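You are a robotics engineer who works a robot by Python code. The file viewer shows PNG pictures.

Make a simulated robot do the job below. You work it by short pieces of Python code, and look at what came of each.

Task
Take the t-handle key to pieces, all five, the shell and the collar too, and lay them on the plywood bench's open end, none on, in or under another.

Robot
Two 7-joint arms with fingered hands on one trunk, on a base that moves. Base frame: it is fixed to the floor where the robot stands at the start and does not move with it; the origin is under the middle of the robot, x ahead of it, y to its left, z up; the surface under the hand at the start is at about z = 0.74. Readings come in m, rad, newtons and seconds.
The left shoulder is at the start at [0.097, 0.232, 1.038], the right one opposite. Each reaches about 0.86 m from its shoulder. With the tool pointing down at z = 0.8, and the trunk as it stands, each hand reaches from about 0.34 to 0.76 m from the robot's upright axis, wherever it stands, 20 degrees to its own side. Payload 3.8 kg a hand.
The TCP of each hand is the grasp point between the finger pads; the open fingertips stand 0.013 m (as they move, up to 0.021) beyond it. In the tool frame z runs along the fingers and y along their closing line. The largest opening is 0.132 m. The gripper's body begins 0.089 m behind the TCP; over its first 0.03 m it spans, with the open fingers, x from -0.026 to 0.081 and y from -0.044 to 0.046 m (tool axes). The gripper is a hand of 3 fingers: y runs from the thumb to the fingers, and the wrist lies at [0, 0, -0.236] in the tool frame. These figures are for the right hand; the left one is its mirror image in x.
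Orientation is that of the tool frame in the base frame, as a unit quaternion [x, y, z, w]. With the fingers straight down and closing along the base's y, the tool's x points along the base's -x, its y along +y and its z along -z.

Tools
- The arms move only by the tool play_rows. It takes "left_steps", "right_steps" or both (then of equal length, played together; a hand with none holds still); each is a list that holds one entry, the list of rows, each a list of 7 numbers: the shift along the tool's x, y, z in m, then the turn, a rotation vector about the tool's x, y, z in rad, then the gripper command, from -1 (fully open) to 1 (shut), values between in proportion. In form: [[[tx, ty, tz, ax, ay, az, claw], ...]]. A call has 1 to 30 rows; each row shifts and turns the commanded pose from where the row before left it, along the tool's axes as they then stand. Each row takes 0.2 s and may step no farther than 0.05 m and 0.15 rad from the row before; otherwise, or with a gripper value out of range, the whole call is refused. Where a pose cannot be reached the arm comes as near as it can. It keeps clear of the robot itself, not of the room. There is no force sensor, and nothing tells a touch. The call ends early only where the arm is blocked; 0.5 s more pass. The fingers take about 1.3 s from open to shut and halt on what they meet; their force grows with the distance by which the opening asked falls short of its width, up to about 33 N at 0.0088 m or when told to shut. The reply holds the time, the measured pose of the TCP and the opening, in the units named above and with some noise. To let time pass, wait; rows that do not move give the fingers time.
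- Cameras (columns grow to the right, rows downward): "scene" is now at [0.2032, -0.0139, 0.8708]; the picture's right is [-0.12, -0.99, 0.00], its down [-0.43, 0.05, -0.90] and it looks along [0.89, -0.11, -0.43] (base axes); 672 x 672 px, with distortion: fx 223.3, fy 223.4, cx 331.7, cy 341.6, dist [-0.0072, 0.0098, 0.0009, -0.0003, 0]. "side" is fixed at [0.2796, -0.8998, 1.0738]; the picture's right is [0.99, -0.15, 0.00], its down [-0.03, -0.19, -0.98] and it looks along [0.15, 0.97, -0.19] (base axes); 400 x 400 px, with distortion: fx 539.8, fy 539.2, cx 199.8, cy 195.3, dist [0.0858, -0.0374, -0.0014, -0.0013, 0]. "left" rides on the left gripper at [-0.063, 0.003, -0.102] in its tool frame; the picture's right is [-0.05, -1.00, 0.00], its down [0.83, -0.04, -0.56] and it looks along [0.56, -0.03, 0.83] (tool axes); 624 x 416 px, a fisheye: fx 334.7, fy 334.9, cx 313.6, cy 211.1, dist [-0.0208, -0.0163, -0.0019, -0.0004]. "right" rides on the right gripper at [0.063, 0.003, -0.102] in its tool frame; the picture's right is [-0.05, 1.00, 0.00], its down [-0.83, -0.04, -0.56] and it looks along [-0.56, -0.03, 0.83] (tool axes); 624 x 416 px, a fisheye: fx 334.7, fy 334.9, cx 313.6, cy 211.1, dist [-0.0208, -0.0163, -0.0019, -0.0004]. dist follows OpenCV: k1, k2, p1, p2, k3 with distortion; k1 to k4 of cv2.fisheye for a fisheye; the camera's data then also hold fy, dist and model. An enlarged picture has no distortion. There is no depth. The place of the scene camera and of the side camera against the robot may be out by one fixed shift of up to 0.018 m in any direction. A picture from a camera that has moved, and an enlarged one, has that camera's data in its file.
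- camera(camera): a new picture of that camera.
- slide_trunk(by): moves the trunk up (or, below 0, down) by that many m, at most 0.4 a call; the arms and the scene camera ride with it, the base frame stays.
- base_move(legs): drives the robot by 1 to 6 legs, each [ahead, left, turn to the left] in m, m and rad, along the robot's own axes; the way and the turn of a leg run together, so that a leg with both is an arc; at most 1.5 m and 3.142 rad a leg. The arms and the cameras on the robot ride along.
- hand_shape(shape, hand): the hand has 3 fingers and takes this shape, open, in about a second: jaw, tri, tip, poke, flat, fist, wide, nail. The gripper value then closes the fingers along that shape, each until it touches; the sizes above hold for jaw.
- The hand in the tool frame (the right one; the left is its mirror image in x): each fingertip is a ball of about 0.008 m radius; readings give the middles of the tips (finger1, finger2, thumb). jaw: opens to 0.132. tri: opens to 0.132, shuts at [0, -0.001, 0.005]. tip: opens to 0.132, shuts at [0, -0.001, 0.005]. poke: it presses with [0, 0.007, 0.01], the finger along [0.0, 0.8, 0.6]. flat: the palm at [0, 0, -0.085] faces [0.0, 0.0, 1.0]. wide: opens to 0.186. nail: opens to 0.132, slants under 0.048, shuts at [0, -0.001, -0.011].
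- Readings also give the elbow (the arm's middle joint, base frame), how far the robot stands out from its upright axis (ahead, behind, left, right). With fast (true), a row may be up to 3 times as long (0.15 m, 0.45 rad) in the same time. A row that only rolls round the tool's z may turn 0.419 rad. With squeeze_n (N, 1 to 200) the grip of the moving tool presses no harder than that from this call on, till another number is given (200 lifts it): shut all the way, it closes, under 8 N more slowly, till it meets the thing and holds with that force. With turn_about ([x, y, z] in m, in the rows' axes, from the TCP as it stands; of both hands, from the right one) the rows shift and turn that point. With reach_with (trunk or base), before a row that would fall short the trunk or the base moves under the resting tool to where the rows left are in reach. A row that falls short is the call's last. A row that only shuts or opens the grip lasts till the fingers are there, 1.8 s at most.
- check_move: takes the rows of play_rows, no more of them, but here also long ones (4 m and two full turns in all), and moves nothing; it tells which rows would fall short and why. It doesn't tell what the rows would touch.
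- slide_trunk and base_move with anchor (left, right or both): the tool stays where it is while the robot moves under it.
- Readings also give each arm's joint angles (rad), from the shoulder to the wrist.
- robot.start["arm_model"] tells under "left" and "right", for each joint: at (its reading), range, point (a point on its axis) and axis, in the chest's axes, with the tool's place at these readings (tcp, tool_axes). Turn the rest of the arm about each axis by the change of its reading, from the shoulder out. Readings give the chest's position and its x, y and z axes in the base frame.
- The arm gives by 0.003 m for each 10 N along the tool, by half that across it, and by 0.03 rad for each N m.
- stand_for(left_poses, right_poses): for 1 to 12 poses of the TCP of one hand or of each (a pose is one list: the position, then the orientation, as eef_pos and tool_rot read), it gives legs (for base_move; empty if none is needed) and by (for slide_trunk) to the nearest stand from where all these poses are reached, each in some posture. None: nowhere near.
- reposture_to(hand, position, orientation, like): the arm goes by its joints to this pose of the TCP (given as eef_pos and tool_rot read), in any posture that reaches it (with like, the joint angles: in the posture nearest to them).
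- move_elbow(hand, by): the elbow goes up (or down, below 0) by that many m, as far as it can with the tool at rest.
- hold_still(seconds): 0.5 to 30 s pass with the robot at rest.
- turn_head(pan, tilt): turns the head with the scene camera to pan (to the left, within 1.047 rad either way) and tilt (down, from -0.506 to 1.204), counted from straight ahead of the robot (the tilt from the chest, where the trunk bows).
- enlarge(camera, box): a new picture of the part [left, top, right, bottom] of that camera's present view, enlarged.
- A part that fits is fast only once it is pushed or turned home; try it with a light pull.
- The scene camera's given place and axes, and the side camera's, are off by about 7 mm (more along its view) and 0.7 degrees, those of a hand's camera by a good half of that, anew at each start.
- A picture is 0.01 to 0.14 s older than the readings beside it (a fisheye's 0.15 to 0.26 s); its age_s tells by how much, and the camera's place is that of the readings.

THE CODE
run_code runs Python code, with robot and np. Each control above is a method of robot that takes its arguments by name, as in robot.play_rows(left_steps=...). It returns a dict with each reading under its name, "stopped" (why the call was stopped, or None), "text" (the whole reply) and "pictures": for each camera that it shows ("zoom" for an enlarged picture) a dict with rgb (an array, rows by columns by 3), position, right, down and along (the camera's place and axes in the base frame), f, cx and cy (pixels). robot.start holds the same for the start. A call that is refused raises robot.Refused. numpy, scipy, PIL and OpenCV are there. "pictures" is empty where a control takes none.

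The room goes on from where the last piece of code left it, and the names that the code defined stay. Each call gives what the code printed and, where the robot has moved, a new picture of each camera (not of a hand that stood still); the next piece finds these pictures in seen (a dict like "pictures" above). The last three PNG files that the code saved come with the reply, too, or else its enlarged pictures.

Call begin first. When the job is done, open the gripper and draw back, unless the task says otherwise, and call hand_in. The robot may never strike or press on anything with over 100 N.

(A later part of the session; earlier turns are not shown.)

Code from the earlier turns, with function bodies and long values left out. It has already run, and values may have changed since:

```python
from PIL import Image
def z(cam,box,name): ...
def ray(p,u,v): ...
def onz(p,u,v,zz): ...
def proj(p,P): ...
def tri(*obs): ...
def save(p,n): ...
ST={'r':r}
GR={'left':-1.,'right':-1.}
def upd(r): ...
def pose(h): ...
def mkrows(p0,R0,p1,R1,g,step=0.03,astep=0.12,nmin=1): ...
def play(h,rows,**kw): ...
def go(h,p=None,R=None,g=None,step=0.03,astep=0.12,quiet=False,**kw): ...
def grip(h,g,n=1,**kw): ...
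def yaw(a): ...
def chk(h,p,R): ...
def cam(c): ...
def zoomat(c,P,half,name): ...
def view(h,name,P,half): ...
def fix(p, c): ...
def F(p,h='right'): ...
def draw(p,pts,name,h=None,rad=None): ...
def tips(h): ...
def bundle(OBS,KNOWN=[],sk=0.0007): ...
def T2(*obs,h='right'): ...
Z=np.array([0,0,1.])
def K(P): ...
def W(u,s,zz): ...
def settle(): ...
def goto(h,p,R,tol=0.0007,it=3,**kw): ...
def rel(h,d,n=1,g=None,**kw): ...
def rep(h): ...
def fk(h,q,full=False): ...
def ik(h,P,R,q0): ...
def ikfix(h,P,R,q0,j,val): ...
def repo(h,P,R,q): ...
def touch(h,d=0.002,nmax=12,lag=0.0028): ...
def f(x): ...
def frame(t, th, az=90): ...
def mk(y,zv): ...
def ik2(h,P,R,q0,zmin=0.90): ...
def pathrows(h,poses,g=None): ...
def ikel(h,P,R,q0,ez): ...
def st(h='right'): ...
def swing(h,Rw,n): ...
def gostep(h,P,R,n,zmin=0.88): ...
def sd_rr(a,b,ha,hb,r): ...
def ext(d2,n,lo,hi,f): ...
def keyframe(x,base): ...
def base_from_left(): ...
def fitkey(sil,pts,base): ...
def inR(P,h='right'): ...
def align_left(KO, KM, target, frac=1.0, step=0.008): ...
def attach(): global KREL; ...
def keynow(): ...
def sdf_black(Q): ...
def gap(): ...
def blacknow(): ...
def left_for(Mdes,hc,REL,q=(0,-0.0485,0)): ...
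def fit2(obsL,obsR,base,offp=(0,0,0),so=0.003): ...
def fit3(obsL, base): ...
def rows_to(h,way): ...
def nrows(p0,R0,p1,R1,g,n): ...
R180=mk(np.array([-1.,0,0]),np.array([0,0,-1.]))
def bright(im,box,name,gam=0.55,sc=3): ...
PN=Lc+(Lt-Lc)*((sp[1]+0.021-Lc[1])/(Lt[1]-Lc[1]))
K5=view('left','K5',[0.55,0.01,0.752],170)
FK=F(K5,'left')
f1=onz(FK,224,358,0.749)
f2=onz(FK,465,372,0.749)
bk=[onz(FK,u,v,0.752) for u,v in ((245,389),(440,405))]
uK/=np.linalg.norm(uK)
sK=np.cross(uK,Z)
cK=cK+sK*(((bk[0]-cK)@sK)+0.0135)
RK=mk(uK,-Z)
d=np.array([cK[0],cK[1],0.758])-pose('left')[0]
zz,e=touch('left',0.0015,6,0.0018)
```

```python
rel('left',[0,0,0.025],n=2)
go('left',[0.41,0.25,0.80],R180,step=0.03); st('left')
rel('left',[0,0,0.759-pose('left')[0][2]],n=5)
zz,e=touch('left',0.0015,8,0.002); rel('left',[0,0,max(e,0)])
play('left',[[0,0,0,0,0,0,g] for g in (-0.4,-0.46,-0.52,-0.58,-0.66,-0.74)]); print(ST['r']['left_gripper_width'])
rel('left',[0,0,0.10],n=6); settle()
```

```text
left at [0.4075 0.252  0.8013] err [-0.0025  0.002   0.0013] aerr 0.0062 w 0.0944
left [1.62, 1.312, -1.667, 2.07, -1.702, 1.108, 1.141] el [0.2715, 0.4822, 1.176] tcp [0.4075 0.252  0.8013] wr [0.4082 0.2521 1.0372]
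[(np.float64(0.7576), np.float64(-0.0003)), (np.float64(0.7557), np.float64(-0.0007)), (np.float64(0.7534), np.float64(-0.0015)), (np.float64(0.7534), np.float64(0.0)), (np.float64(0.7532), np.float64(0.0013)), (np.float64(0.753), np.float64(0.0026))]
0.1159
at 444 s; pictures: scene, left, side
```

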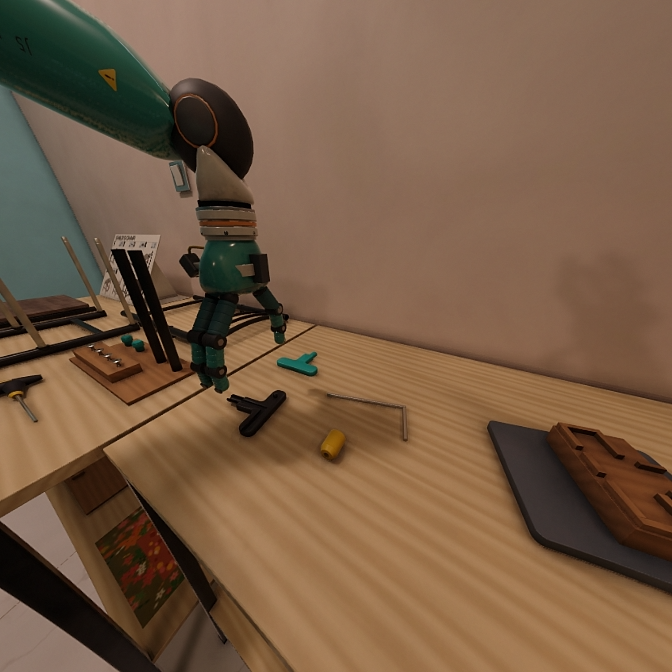

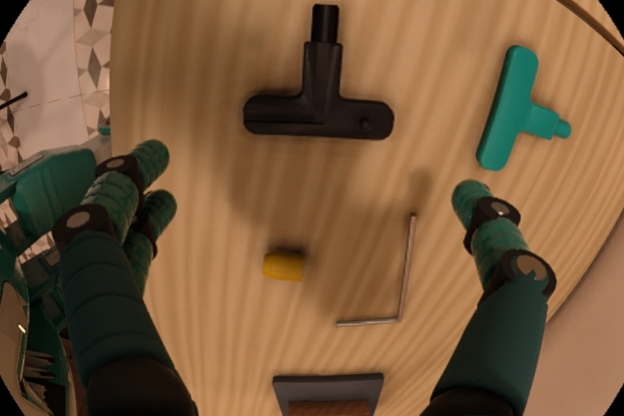

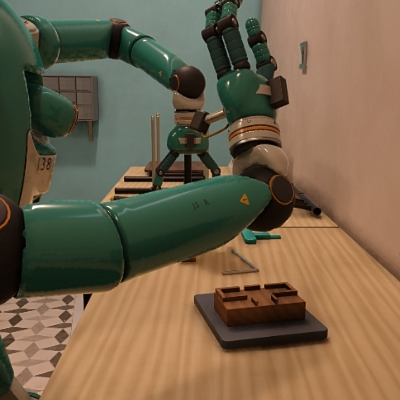

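```python
go('left',[0.45,0.28,0.93],R180)
qu=np.array(ST['r']['right_joint angles'])
qd,e=ik('right',np.array([0.44,-0.20,0.98]),yaw(10),np.array([1.9,1.2,-1.2,1.8,1.8,-1.5,-0.4])); print(qu,qd,e)
for t in np.linspace(0,1,11):
    q=qu+(qd-qu)*t; P,R,pts=fk('right',q,True); print(round(t,1),round(q[5],2),P,R.apply([0,0,1]),'el',pts[3],'wr',pts[5])
```

```text
left at [0.4515 0.2828 0.9308] err [0.0015 0.0028 0.0008] aerr 0.0069 w 0.1143
[ 0.546  0.93  -0.361  1.813  0.478  1.232  0.316] [ 1.794   1.2606 -1.2807  1.9942  1.7619 -1.5435 -0.6099] 3.1898779433737074e-05
0.0 1.23 [ 0.4187 -0.2212  1.1599] [-0.0041  0.4997  0.8662] el [ 0.1556 -0.4797  0.9493] wr [ 0.4196 -0.3393  0.9553]
0.1 0.95 [ 0.4801 -0.1807  1.1738] [0.1892 0.563  0.8045] el [ 0.1861 -0.4784  0.9683] wr [ 0.4354 -0.3138  0.9838]
0.2 0.68 [ 0.5314 -0.1378  1.1715] [0.358  0.6461 0.6741] el [ 0.2134 -0.4764  0.9905] wr [ 0.4467 -0.2905  1.0123]
0.3 0.4 [ 0.5691 -0.097   1.1535] [0.486  0.7312 0.4786] el [ 0.237  -0.4739  1.0154] wr [ 0.4542 -0.2698  1.0404]
0.4 0.12 [ 0.5912 -0.064   1.1222] [0.5617 0.7947 0.23  ] el [ 0.2567 -0.4711  1.0426] wr [ 0.4585 -0.2518  1.068 ]
0.5 -0.16 [ 0.5971 -0.0445  1.0824] [ 0.5803  0.8128 -0.0517] el [ 0.2723 -0.4682  1.0713] wr [ 0.46   -0.2365  1.0947]
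0.6 -0.43 [ 0.5876 -0.0426  1.0402] [ 0.543   0.7678 -0.3399] el [ 0.2837 -0.4653  1.1011] wr [ 0.4593 -0.224   1.1206]
0.7 -0.71 [ 0.5644 -0.06    1.0027] [ 0.4561  0.653  -0.6046] el [ 0.2908 -0.4627  1.1313] wr [ 0.4567 -0.2142  1.1457]
0.8 -0.99 [ 0.5301 -0.0951  0.9769] [ 0.3286  0.4742 -0.8168] el [ 0.2938 -0.4604  1.1613] wr [ 0.4525 -0.207   1.17  ]
0.9 -1.27 [ 0.4875 -0.1437  0.9682] [ 0.1722  0.2483 -0.9533] el [ 0.2929 -0.4587  1.1907] wr [ 0.4469 -0.2023  1.1935]
1.0 -1.54 [ 0.44 -0.2   0.98] [-0. -0. -1.] el [ 0.2882 -0.4576  1.2187] wr [ 0.44   -0.1999  1.2163]
at 445 s; pictures: scene, left, side
```

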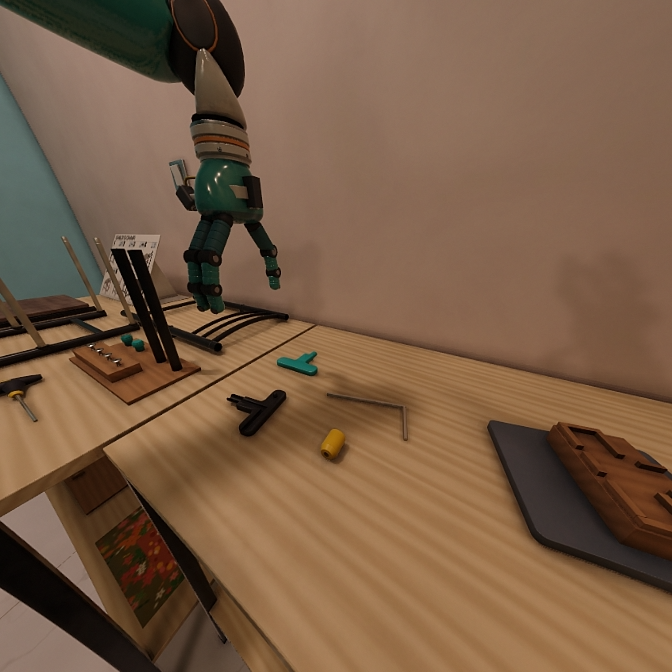

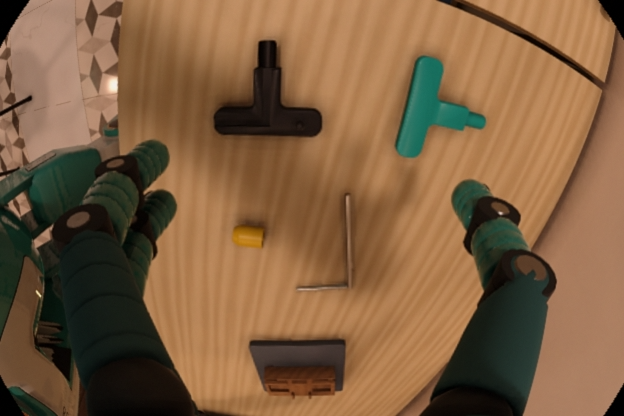

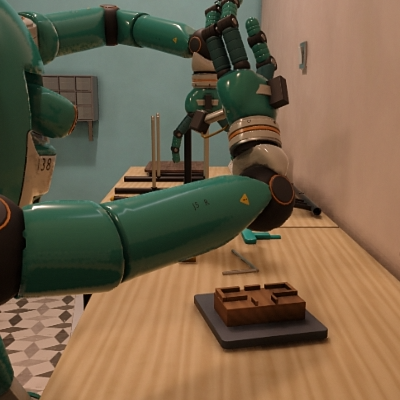

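```python
for t in (0.22,0.67,1.0):
    q=qu+(qd-qu)*t; P,R=fk('right',q)
    if not repo('right',P,R,q): break
    st()
```

```text
ok [0.85, 1.042, -0.625, 1.85, 0.838, 0.66, 0.058] 0.0356 [ 0.5404 -0.1301  1.1689]
right [0.85, 1.042, -0.625, 1.85, 0.838, 0.66, 0.058] el [0.2231, -0.4807, 1.0102] tcp [ 0.5404 -0.1301  1.1689] wr [ 0.4487 -0.2867  1.019 ]
ok [1.37, 1.145, -0.955, 1.936, 1.333, -0.646, -0.302] 0.0356 [ 0.5726 -0.0522  1.0155]
right [1.37, 1.145, -0.955, 1.936, 1.333, -0.646, -0.302] el [0.2896, -0.4627, 1.1207] tcp [ 0.5726 -0.0522  1.0155] wr [ 0.457  -0.2156  1.1416]
ok [1.765, 1.262, -1.236, 1.998, 1.754, -1.564, -0.607] 0.0356 [ 0.4398 -0.1993  0.9826]
right [1.765, 1.262, -1.236, 1.998, 1.754, -1.564, -0.607] el [0.285, -0.462, 1.2135] tcp [ 0.4398 -0.1993  0.9826] wr [ 0.4381 -0.2012  1.2175]
at 451 s; pictures: scene, right, side
```

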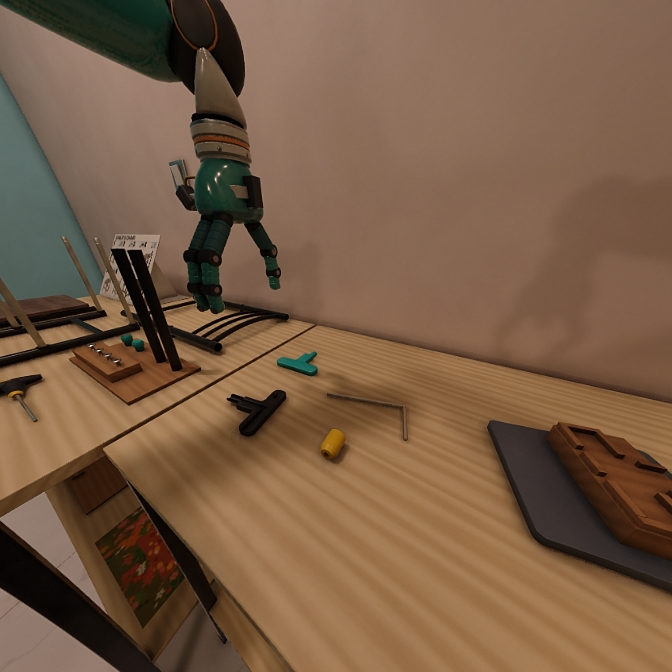

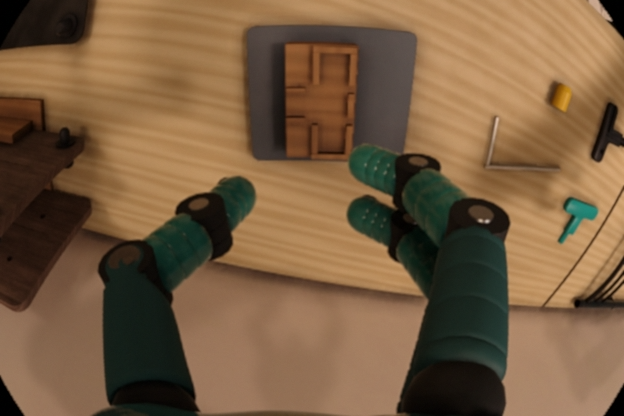

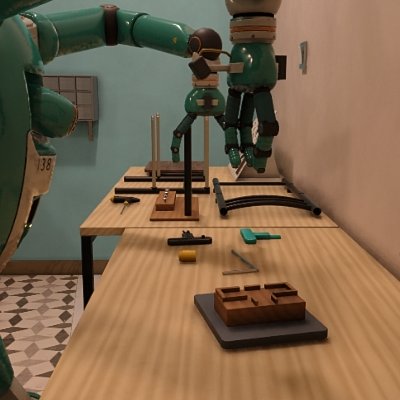

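```python
upd(robot.hand_shape(shape='nail',hand='right')); GR['right']=-1
grip('right',0.55)
chk('right',[0.457,0.028,0.742],yaw(10))
go('right',[0.46,-0.02,0.90],yaw(10)); st()
go('right',[0.47,0.04,0.79],yaw(10),step=0.02); st()
V1=view('right','V1',[0.48,0.06,0.745],150)
```

```text
right width 0.0304 tips [[0.0126, 0.0225, -0.0104], [-0.0117, 0.0228, -0.0115], [0.0, -0.0256, -0.0109]]
every row is in reach
right fingertips at the last pose, as now bent (base frame): [[0.442, 0.048, 0.751], [0.466, 0.052, 0.752], [0.463, 0.003, 0.753]]
right at [ 0.4623 -0.0196  0.8999] err [ 0.0023  0.0004 -0.0001] aerr 0.0083 w 0.0303
right [1.772, 0.672, -1.347, 1.677, 1.573, -1.499, -0.365] el [0.3751, -0.303, 1.1599] tcp [ 0.4623 -0.0196  0.8999] wr [ 0.4609 -0.0159  1.136 ]
right at [0.4688 0.0397 0.791 ] err [-0.0012 -0.0003  0.001 ] aerr 0.0028 w 0.0303
right [1.663, 0.428, -1.45, 1.415, 1.429, -1.353, -0.393] el [0.3767, -0.2411, 1.0953] tcp [0.4688 0.0397 0.791 ] wr [0.4679 0.0379 1.027 ]
at 459 s; pictures: scene, right, side, V1.png
```

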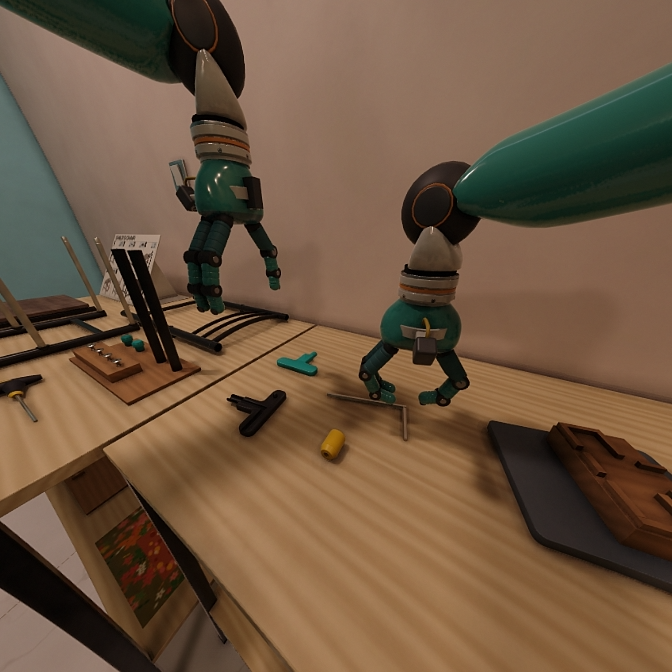

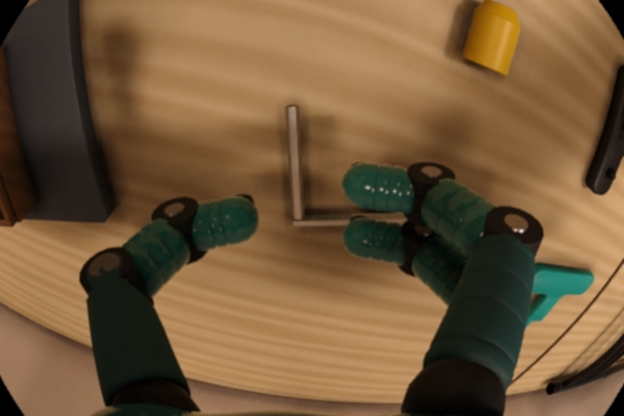

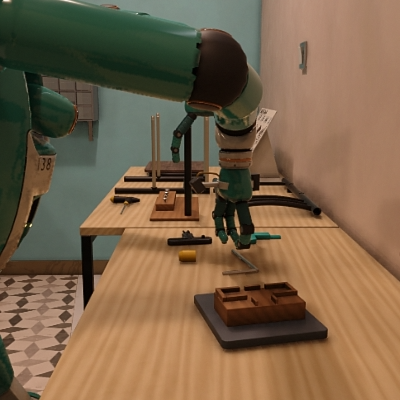

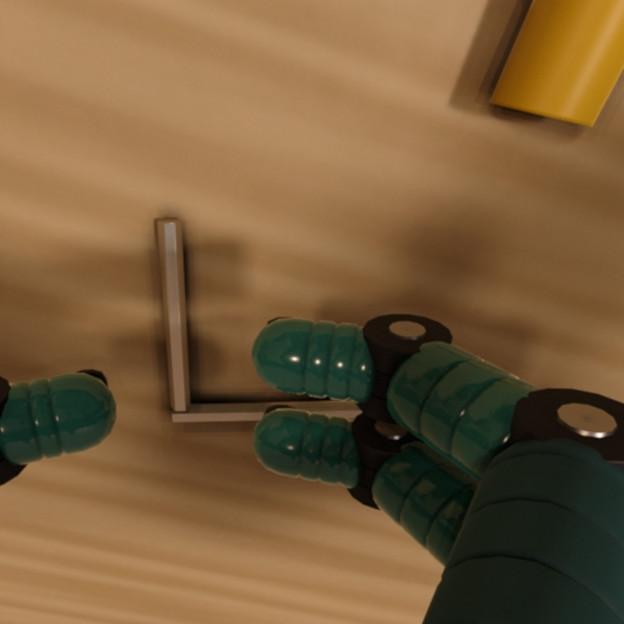

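```python
a_=onz(F(V1),168,221,0.748); b_=onz(F(V1),182,412,0.748); print(a_,b_,np.linalg.norm(a_-b_))
uS=(a_-b_)/np.linalg.norm(a_-b_); sS=np.cross(uS,Z); print(uS,sS)
RP=mk(sS,-Z); PP=b_+uS*0.047+sS*0.0013
go('right',[PP[0],PP[1],0.755],RP,step=0.012); settle()
cL=onz(F(K5,'left'),228,240,0.744); lL=onz(F(K5,'left'),178,0,0.744); sLL=(lL-cL)/np.linalg.norm(lL-cL); uLL=np.cross(Z,sLL); print(cL,sLL,uLL)
grip('left',1.0)
tl=np.array(ST['r']['left_fingertips']); mid=tl.mean(0)
t_=np.radians(36); zl=-Z*np.cos(t_)+uLL*np.sin(t_); yl=uLL*np.cos(t_)+Z*np.sin(t_)
RLT=mk(yl,zl); print(RLT.as_matrix(),RLT.apply(tl))
PLT=cL+sLL*0.016; PLT[2]=0.747+0.009; PLT=PLT-RLT.apply(mid)
go('left',[0.56,0.16,0.88],RLT)
chk('left',PLT,RLT)
```

```text
[0.4451 0.0272 0.748 ] [0.509  0.0375 0.748 ] 0.0647377263842092
[-0.9874 -0.1583  0.    ] [-0.1583  0.9874  0.    ]
right at [0.4619 0.0317 0.7545] err [-0.0005  0.0004 -0.0005] aerr 0.0063 w 0.0303
[0.514  0.0409 0.744 ] [-0.1302  0.9915  0.    ] [-0.9915 -0.1302  0.    ]
left width 0.0001 tips [[-0.0124, 0.0049, 0.0047], [0.0124, 0.0044, 0.0056], [-0.0004, -0.0075, 0.0044]]
[[ 0.1302 -0.8021 -0.5828]
 [-0.9915 -0.1053 -0.0765]
 [ 0.      0.5878 -0.809 ]] [[-0.0083  0.0114 -0.0009]
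 [-0.0052 -0.0132 -0.0019]
 [ 0.0034  0.0008 -0.008 ]]
left at [0.5482 0.1706 0.8862] err [-0.0118  0.0106  0.0062] aerr 0.0641 w 0.0001
left hand would fall short: row 1, 2 (row 1: the arm is stretched; short by 0.044 m and 0.017 rad; the last pose is in reach with the trunk moved by -0.15 m; with reach_with the robot looks for a place from which the rows are in reach)
left fingertips at the last pose, as now bent (base frame): [[0.51, 0.069, 0.756], [0.513, 0.045, 0.756], [0.518, 0.058, 0.752]]
at 467 s; pictures: scene, right, left, side
```

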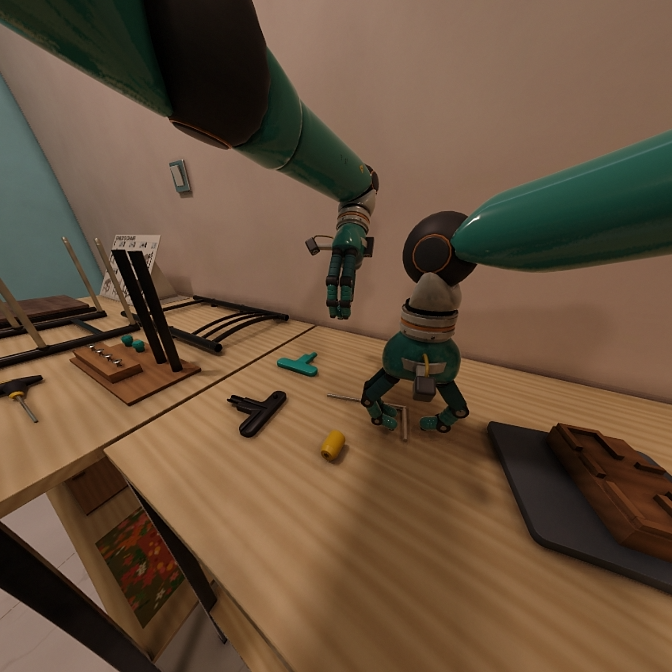

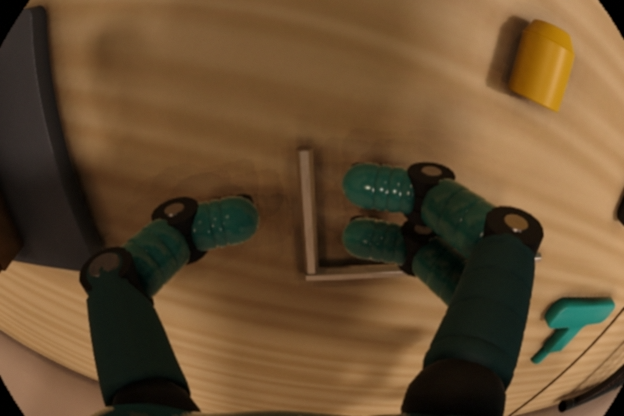

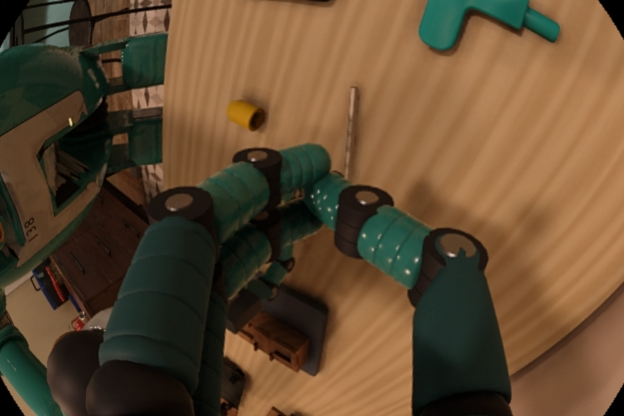

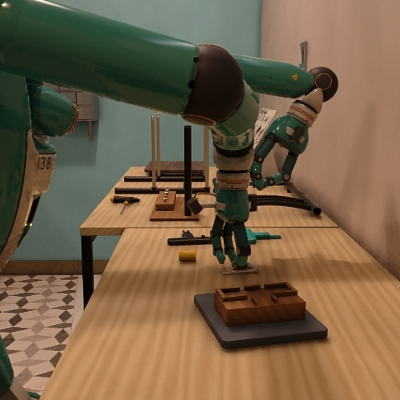

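```python
go('left',[0.50,0.18,0.88],RLT); rel('right',[0,0,0.04],n=3)
r=upd(robot.slide_trunk(by=-0.11,anchor='both')); st('left'); st(); print(r['chest position'])
go('left',[0.52,0.13,0.82],RLT); st('left')
chk('left',PLT,RLT)
```

```text
left at [0.5002 0.1804 0.8795] err [ 0.0002  0.0004 -0.0005] aerr 0.0057 w 0.0001
left [2.079, 0.979, -1.431, 1.218, -0.942, 1.951, 0.909] el [0.3897, 0.3642, 1.0782] tcp [0.5004 0.1817 0.8801] wr [0.6374 0.1971 1.0737]
right [2.0, 0.62, -1.283, 1.709, 1.543, -1.58, -0.204] el [0.4176, -0.2649, 1.0268] tcp [0.4614 0.0313 0.7951] wr [0.4627 0.0305 1.0319]
[0.0498, -0.0007, 1.0349]
left at [0.5175 0.129  0.8191] err [-0.0025 -0.001  -0.0009] aerr 0.0107 w 0.0001
left [2.005, 0.771, -1.475, 1.025, -0.986, 1.866, 0.85] el [0.4085, 0.3127, 1.0463] tcp [0.5175 0.129  0.8191] wr [0.6558 0.147  1.0088]
every row is in reach
left fingertips at the last pose, as now bent (base frame): [[0.512, 0.068, 0.758], [0.515, 0.044, 0.758], [0.519, 0.057, 0.755]]
at 472 s; pictures: scene, right, left, side
```

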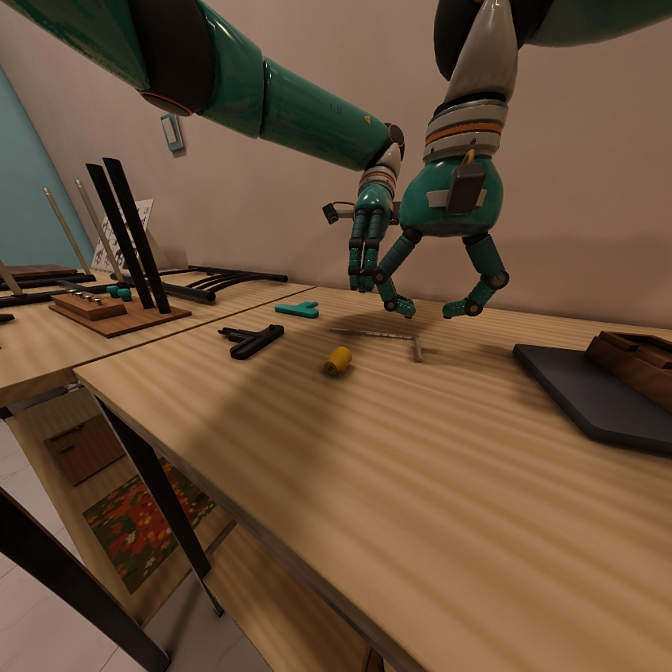

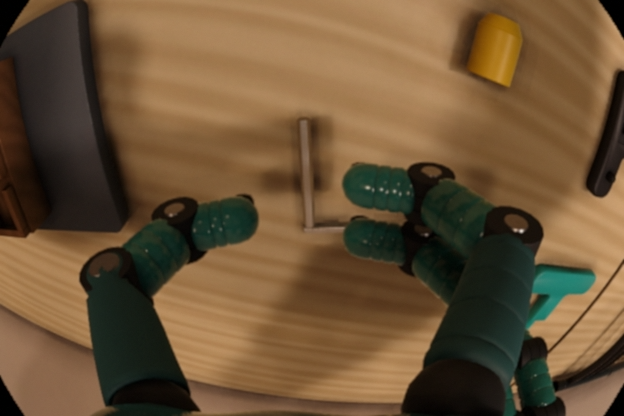

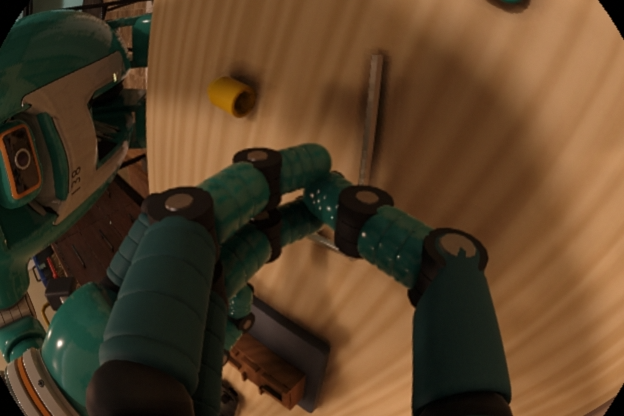

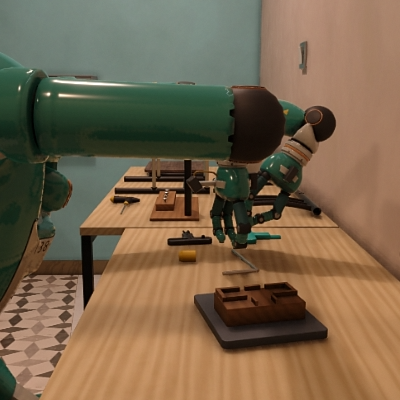

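```python
go('right',[PP[0],PP[1],0.752],RP,step=0.012); settle()
tl=np.array(ST['r']['left_fingertips'])
PLT=cL+sLL*0.022+uLL*0.003; PLT[2]=0.768; PLT=PLT-RLT.apply(tl[2])
go('left',PLT+[0.01,0.02,0.015],RLT,step=0.02); go('left',PLT,RLT,step=0.01); settle(); print(tips('left'))
zz,e=touch('right',0.002,7,0.0018); rel('right',[0,0,max(e,0)-0.0003]); print(tips('right'))
V2=view('right','V2',[0.495,0.045,0.75],90)
zoomat('side',[0.49,0.04,0.765],45,'b'); zoomat('scene',[0.49,0.04,0.76],45,'c')
```

```text
right at [0.4643 0.0314 0.7514] err [ 0.0019  0.0001 -0.0006] aerr 0.004 w 0.0303
left at [0.518  0.0819 0.7881] err [ 0.002  -0.0006 -0.    ] aerr 0.0079 w 0.0001
left at [0.5056 0.0623 0.7744] err [-0.0004 -0.0002  0.0013] aerr 0.007 w 0.0001
[[0.4998 0.0738 0.7723]
 [0.503  0.05   0.7718]
 [0.5076 0.0623 0.7692]]
[(np.float64(0.7492), np.float64(-0.0004)), (np.float64(0.7485), np.float64(0.0009)), (np.float64(0.745), np.float64(-0.0006)), (np.float64(0.7418), np.float64(-0.0018)), (np.float64(0.7434), np.float64(0.0018)), (np.float64(0.7392), np.float64(-0.0004)), (np.float64(0.738), np.float64(0.0004))]
[[0.4488 0.0512 0.7485]
 [0.4731 0.0551 0.7494]
 [0.4685 0.0075 0.7496]]
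at 481 s; pictures: scene, right, left, side, V2.png, b.png, c.png
```

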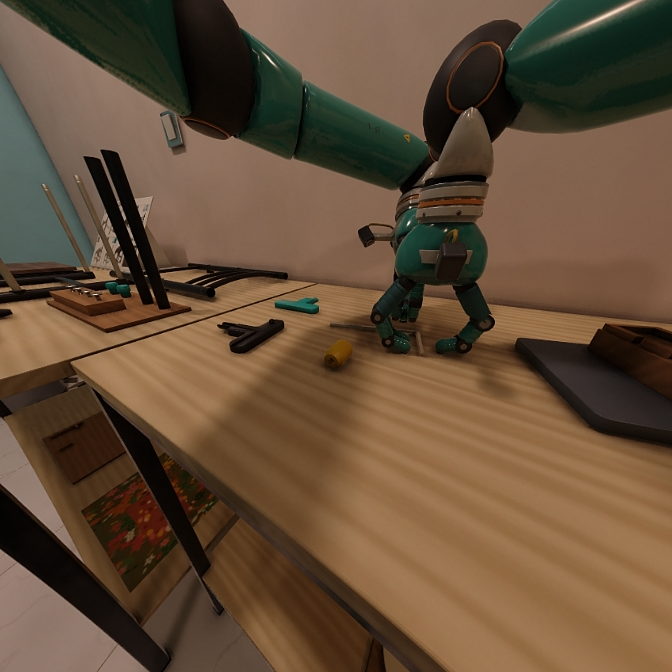

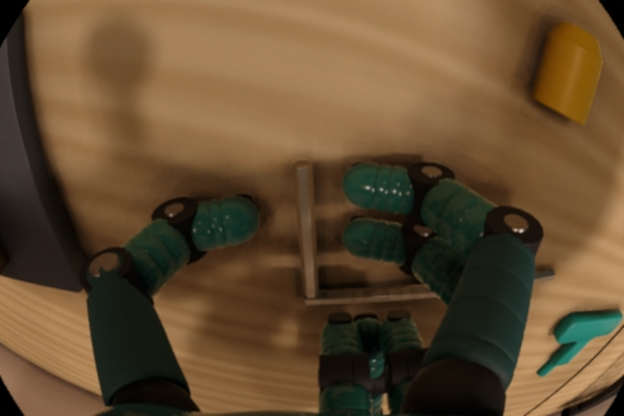

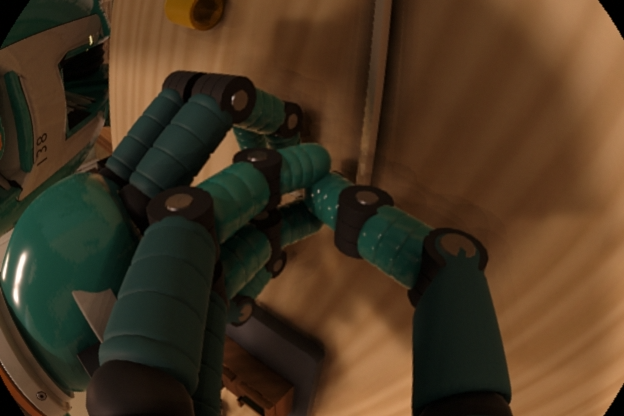

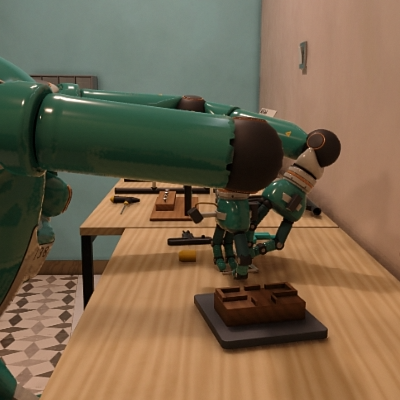

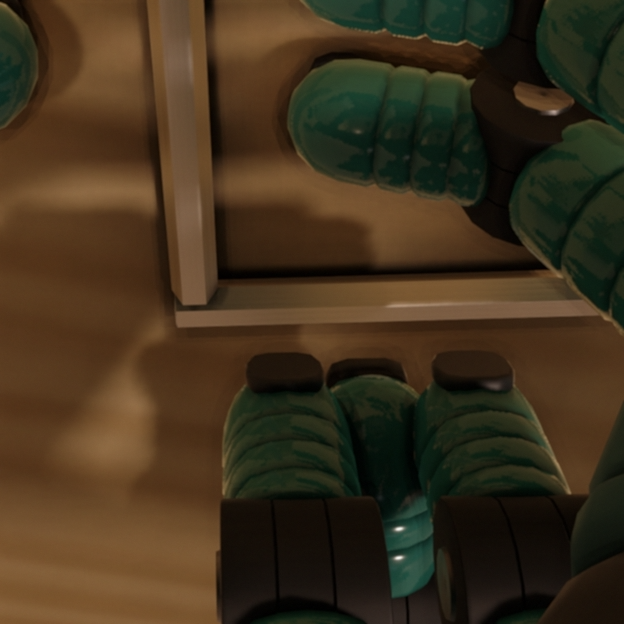

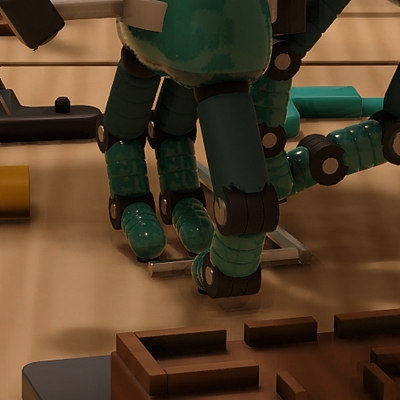

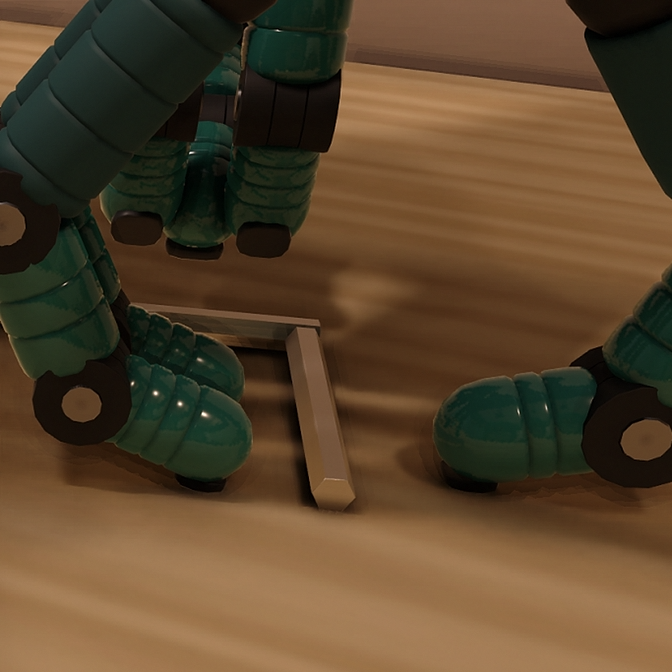

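```python
zz,e=touch('right',0.001,3,0.0012)
grip('right',1.0,squeeze_n=6)
rel('left',[0,0,-0.008],n=3)
zz,e=touch('left',0.002,9,0.0055); print(tips('left'))
grip('right',1.0,squeeze_n=22); rel('right',[0,0,0.001]); settle()
V3=view('right','V3',[0.495,0.045,0.75],90)
p0=pose('right')[0].copy(); l0=pose('left')[0].copy()
for i in range(1,5):
    rel('right',uS*0.002); print(i*2,'right moved',round(float((pose('right')[0]-p0)@uS),4),'left moved',round(float((pose('left')[0]-l0)@uS),4),ST['r']['right_gripper_width'])
V4=view('right','V4',[0.495,0.045,0.75],90)
zoomat('scene',[0.49,0.04,0.76],45,'c')
```

```text
[(np.float64(0.7379), np.float64(0.0009)), (np.float64(0.7379), np.float64(0.0019))]
right width 0.02 tips [[0.0127, 0.0162, -0.0114], [-0.0111, 0.016, -0.0105], [0.0004, -0.018, -0.012]]
[(np.float64(0.764), np.float64(0.0015)), (np.float64(0.7617), np.float64(0.0012)), (np.float64(0.7605), np.float64(0.002)), (np.float64(0.7594), np.float64(0.0029)), (np.float64(0.7589), np.float64(0.0044)), (np.float64(0.759), np.float64(0.0065))]
[[0.5003 0.0735 0.7569]
 [0.5028 0.0487 0.7561]
 [0.5074 0.0629 0.756 ]]
right width 0.0005 tips [[0.0121, 0.0064, -0.0105], [-0.012, 0.0072, -0.0109], [-0.0007, -0.0112, -0.0119]]
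2 right moved -0.0006 left moved 0.0 0.0004
4 right moved 0.0018 left moved 0.0005 0.0003
6 right moved 0.0022 left moved 0.0006 0.0003
8 right moved 0.005 left moved 0.0011 0.0004
at 492 s; pictures: scene, right, left, side, V3.png, V4.png, c.png
```

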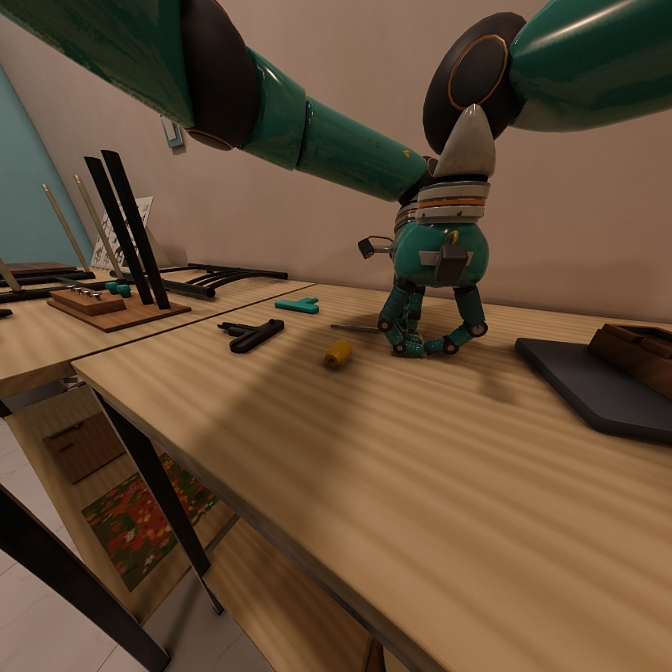

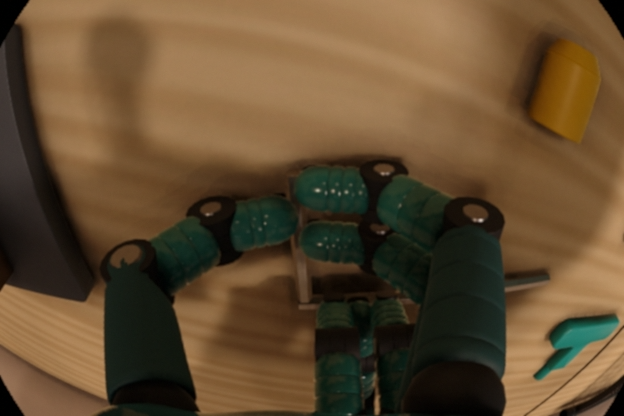

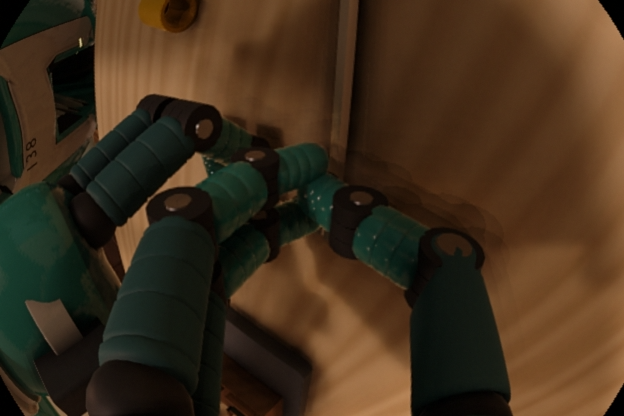

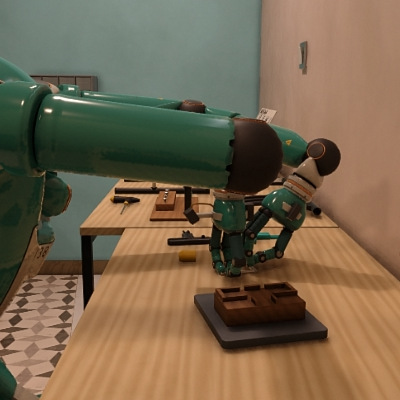

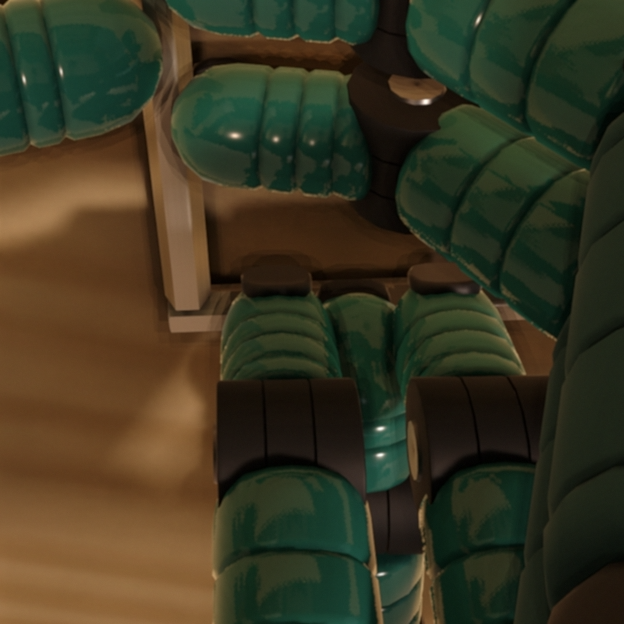

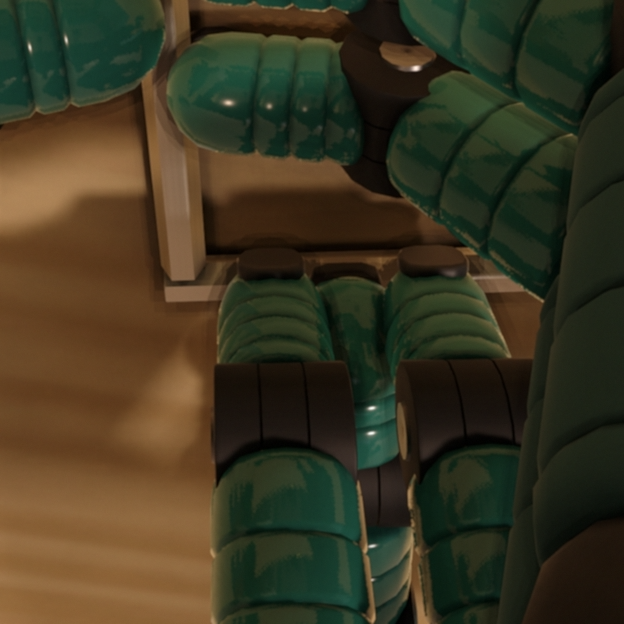

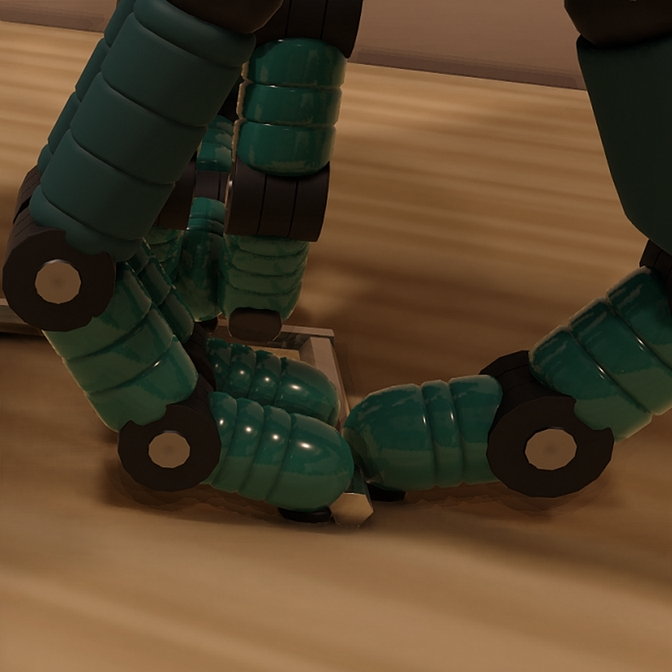

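```python
for h in ['left','right']:
    print(h, pose(h)); print(st(h))
print(GR)
```

```text
left (array([0.5049, 0.0611, 0.7576]), Rotation.from_matrix(array([[ 0.1312, -0.8021, -0.5826],
                            [-0.9914, -0.105 , -0.0786],
                            [ 0.0019,  0.5878, -0.809 ]])))
left [1.963, 0.616, -1.478, 0.984, -1.016, 1.751, 0.92] el [0.4167, 0.267, 1.0087] tcp [0.5049 0.0611 0.7576] wr [0.6432 0.0787 0.9487]
None
right (array([0.4568, 0.0302, 0.7374]), Rotation.from_matrix(array([[-0.9881, -0.1535, -0.0021],
                            [-0.1535,  0.9881,  0.0018],
                            [ 0.0018,  0.0021, -1.    ]])))
right [1.913, 0.595, -1.335, 1.71, 1.443, -1.513, -0.194] el [0.4147, -0.2652, 0.9922] tcp [0.4568 0.0302 0.7374] wr [0.457  0.0295 0.9734]
None
{'left': 1.0, 'right': 1.0}
at 492 s; pictures: none, as the robot has not moved
```

```python
zoomat('right',np.array([0.50,0.04,0.745]),70,'a')
zoomat('scene',np.array([0.49,0.05,0.745]),60,'b')
Image.fromarray(cam('scene')['rgb']).save('c.png')
```

```text
at 492 s; pictures: a.png, b.png, c.png
```

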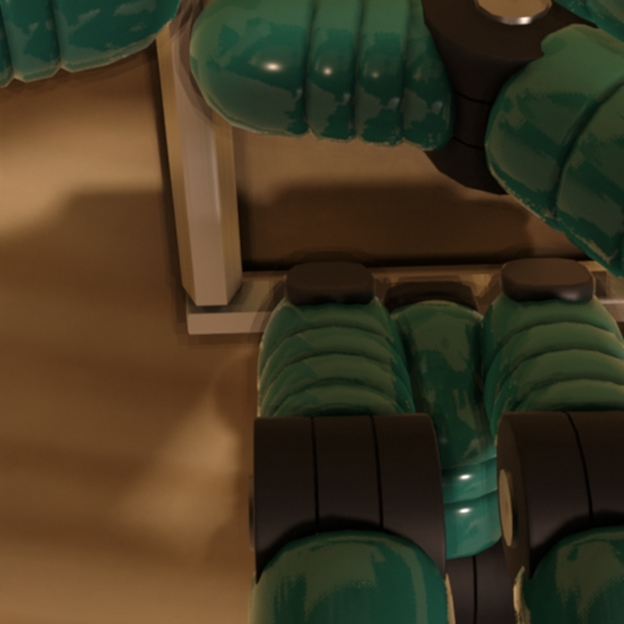

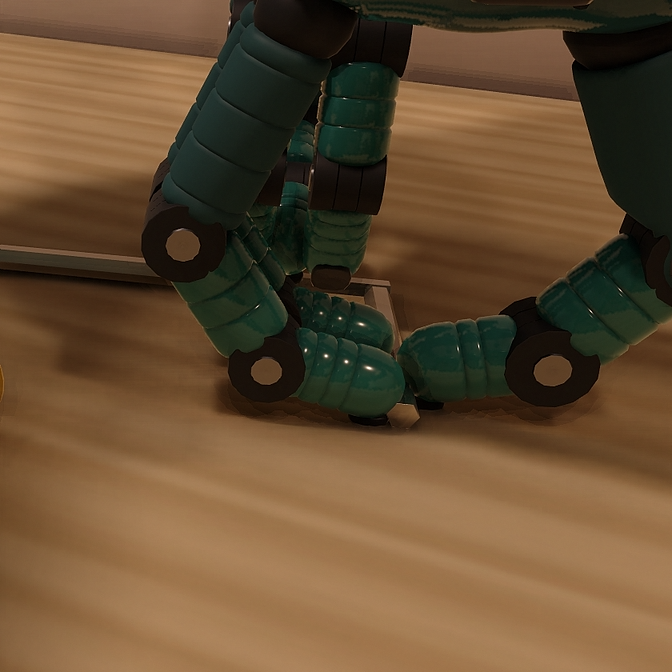

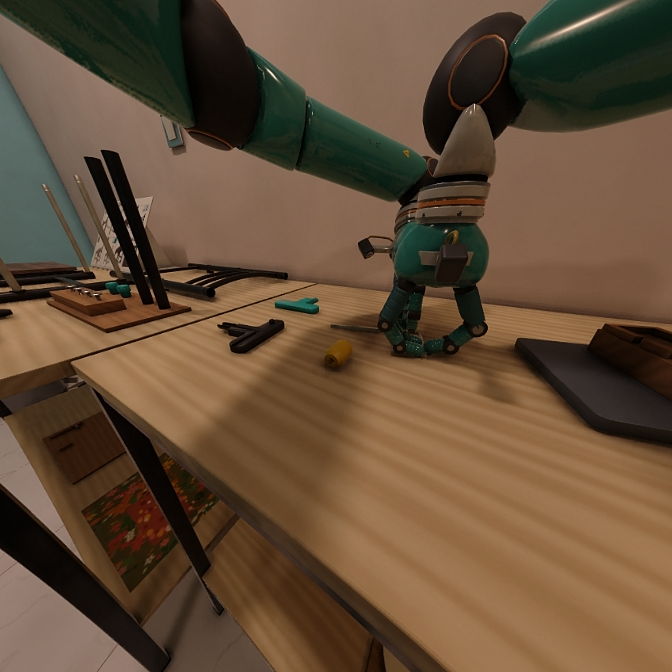

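```python
rel('right',-np.array(uS)*0.002)
for g in [0.92,0.85,0.78,0.68]:
    grip('right',g)
print(pose('right')[0],pose('left')[0])
rel('right',[0,0,0.03],n=4)
print(pose('right')[0],pose('left')[0])
```

```text
right width 0.0044 tips [[0.0115, 0.0079, -0.0112], [-0.0123, 0.0078, -0.0127], [-0.0003, -0.0122, -0.0128]]
right width 0.012 tips [[0.0116, 0.013, -0.0104], [-0.0118, 0.0119, -0.0112], [-0.0003, -0.0169, -0.0117]]
right width 0.0129 tips [[0.0116, 0.013, -0.0104], [-0.0126, 0.014, -0.0112], [-0.0003, -0.0158, -0.0118]]
right width 0.0245 tips [[0.0122, 0.0211, -0.0117], [-0.0121, 0.0209, -0.0106], [0.0006, -0.0208, -0.0121]]
[0.4572 0.0309 0.7367] [0.505  0.0611 0.7577]
[0.4564 0.0307 0.7663] [0.5051 0.0612 0.7577]
at 497 s; pictures: scene, right, side
```

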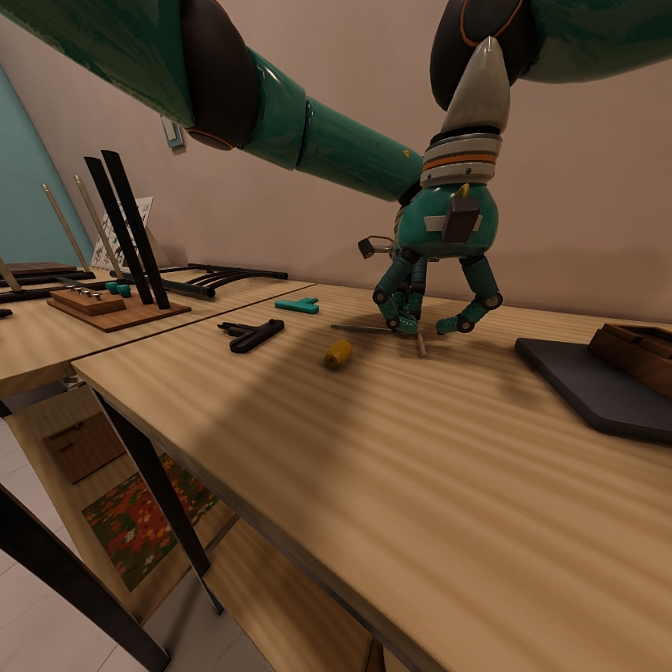

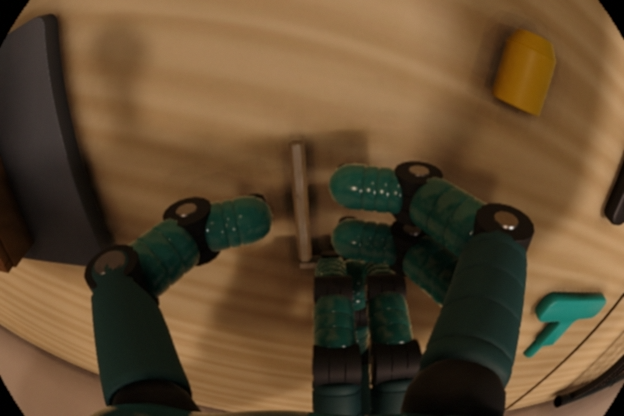

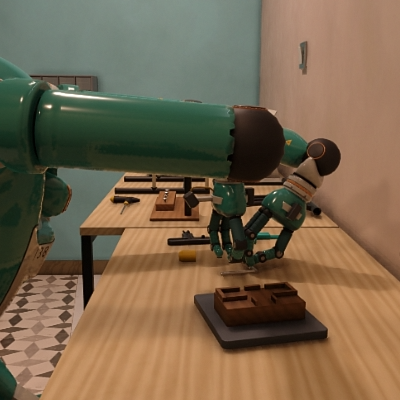

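```python
rel('right',[-0.01,-0.03,0.04],n=3)
rel('right',[-0.02,-0.09,0.05],n=4)
st('right')
rel('left',[0,0,0.012],n=4)
rel('left',[-0.01,0.02,0.04],n=3)
st('left')
```

```text
right [2.018, 1.023, -1.168, 2.073, 1.717, -1.646, -0.211] el [0.3819, -0.3839, 1.067] tcp [ 0.4282 -0.0864  0.8563] wr [ 0.4298 -0.0872  1.0924]
left [2.021, 0.749, -1.445, 1.159, -0.972, 1.787, 1.005] el [0.4153, 0.3025, 1.0326] tcp [0.4946 0.0821 0.8057] wr [0.632  0.1015 0.9974]
at 501 s; pictures: scene, right, left, side
```

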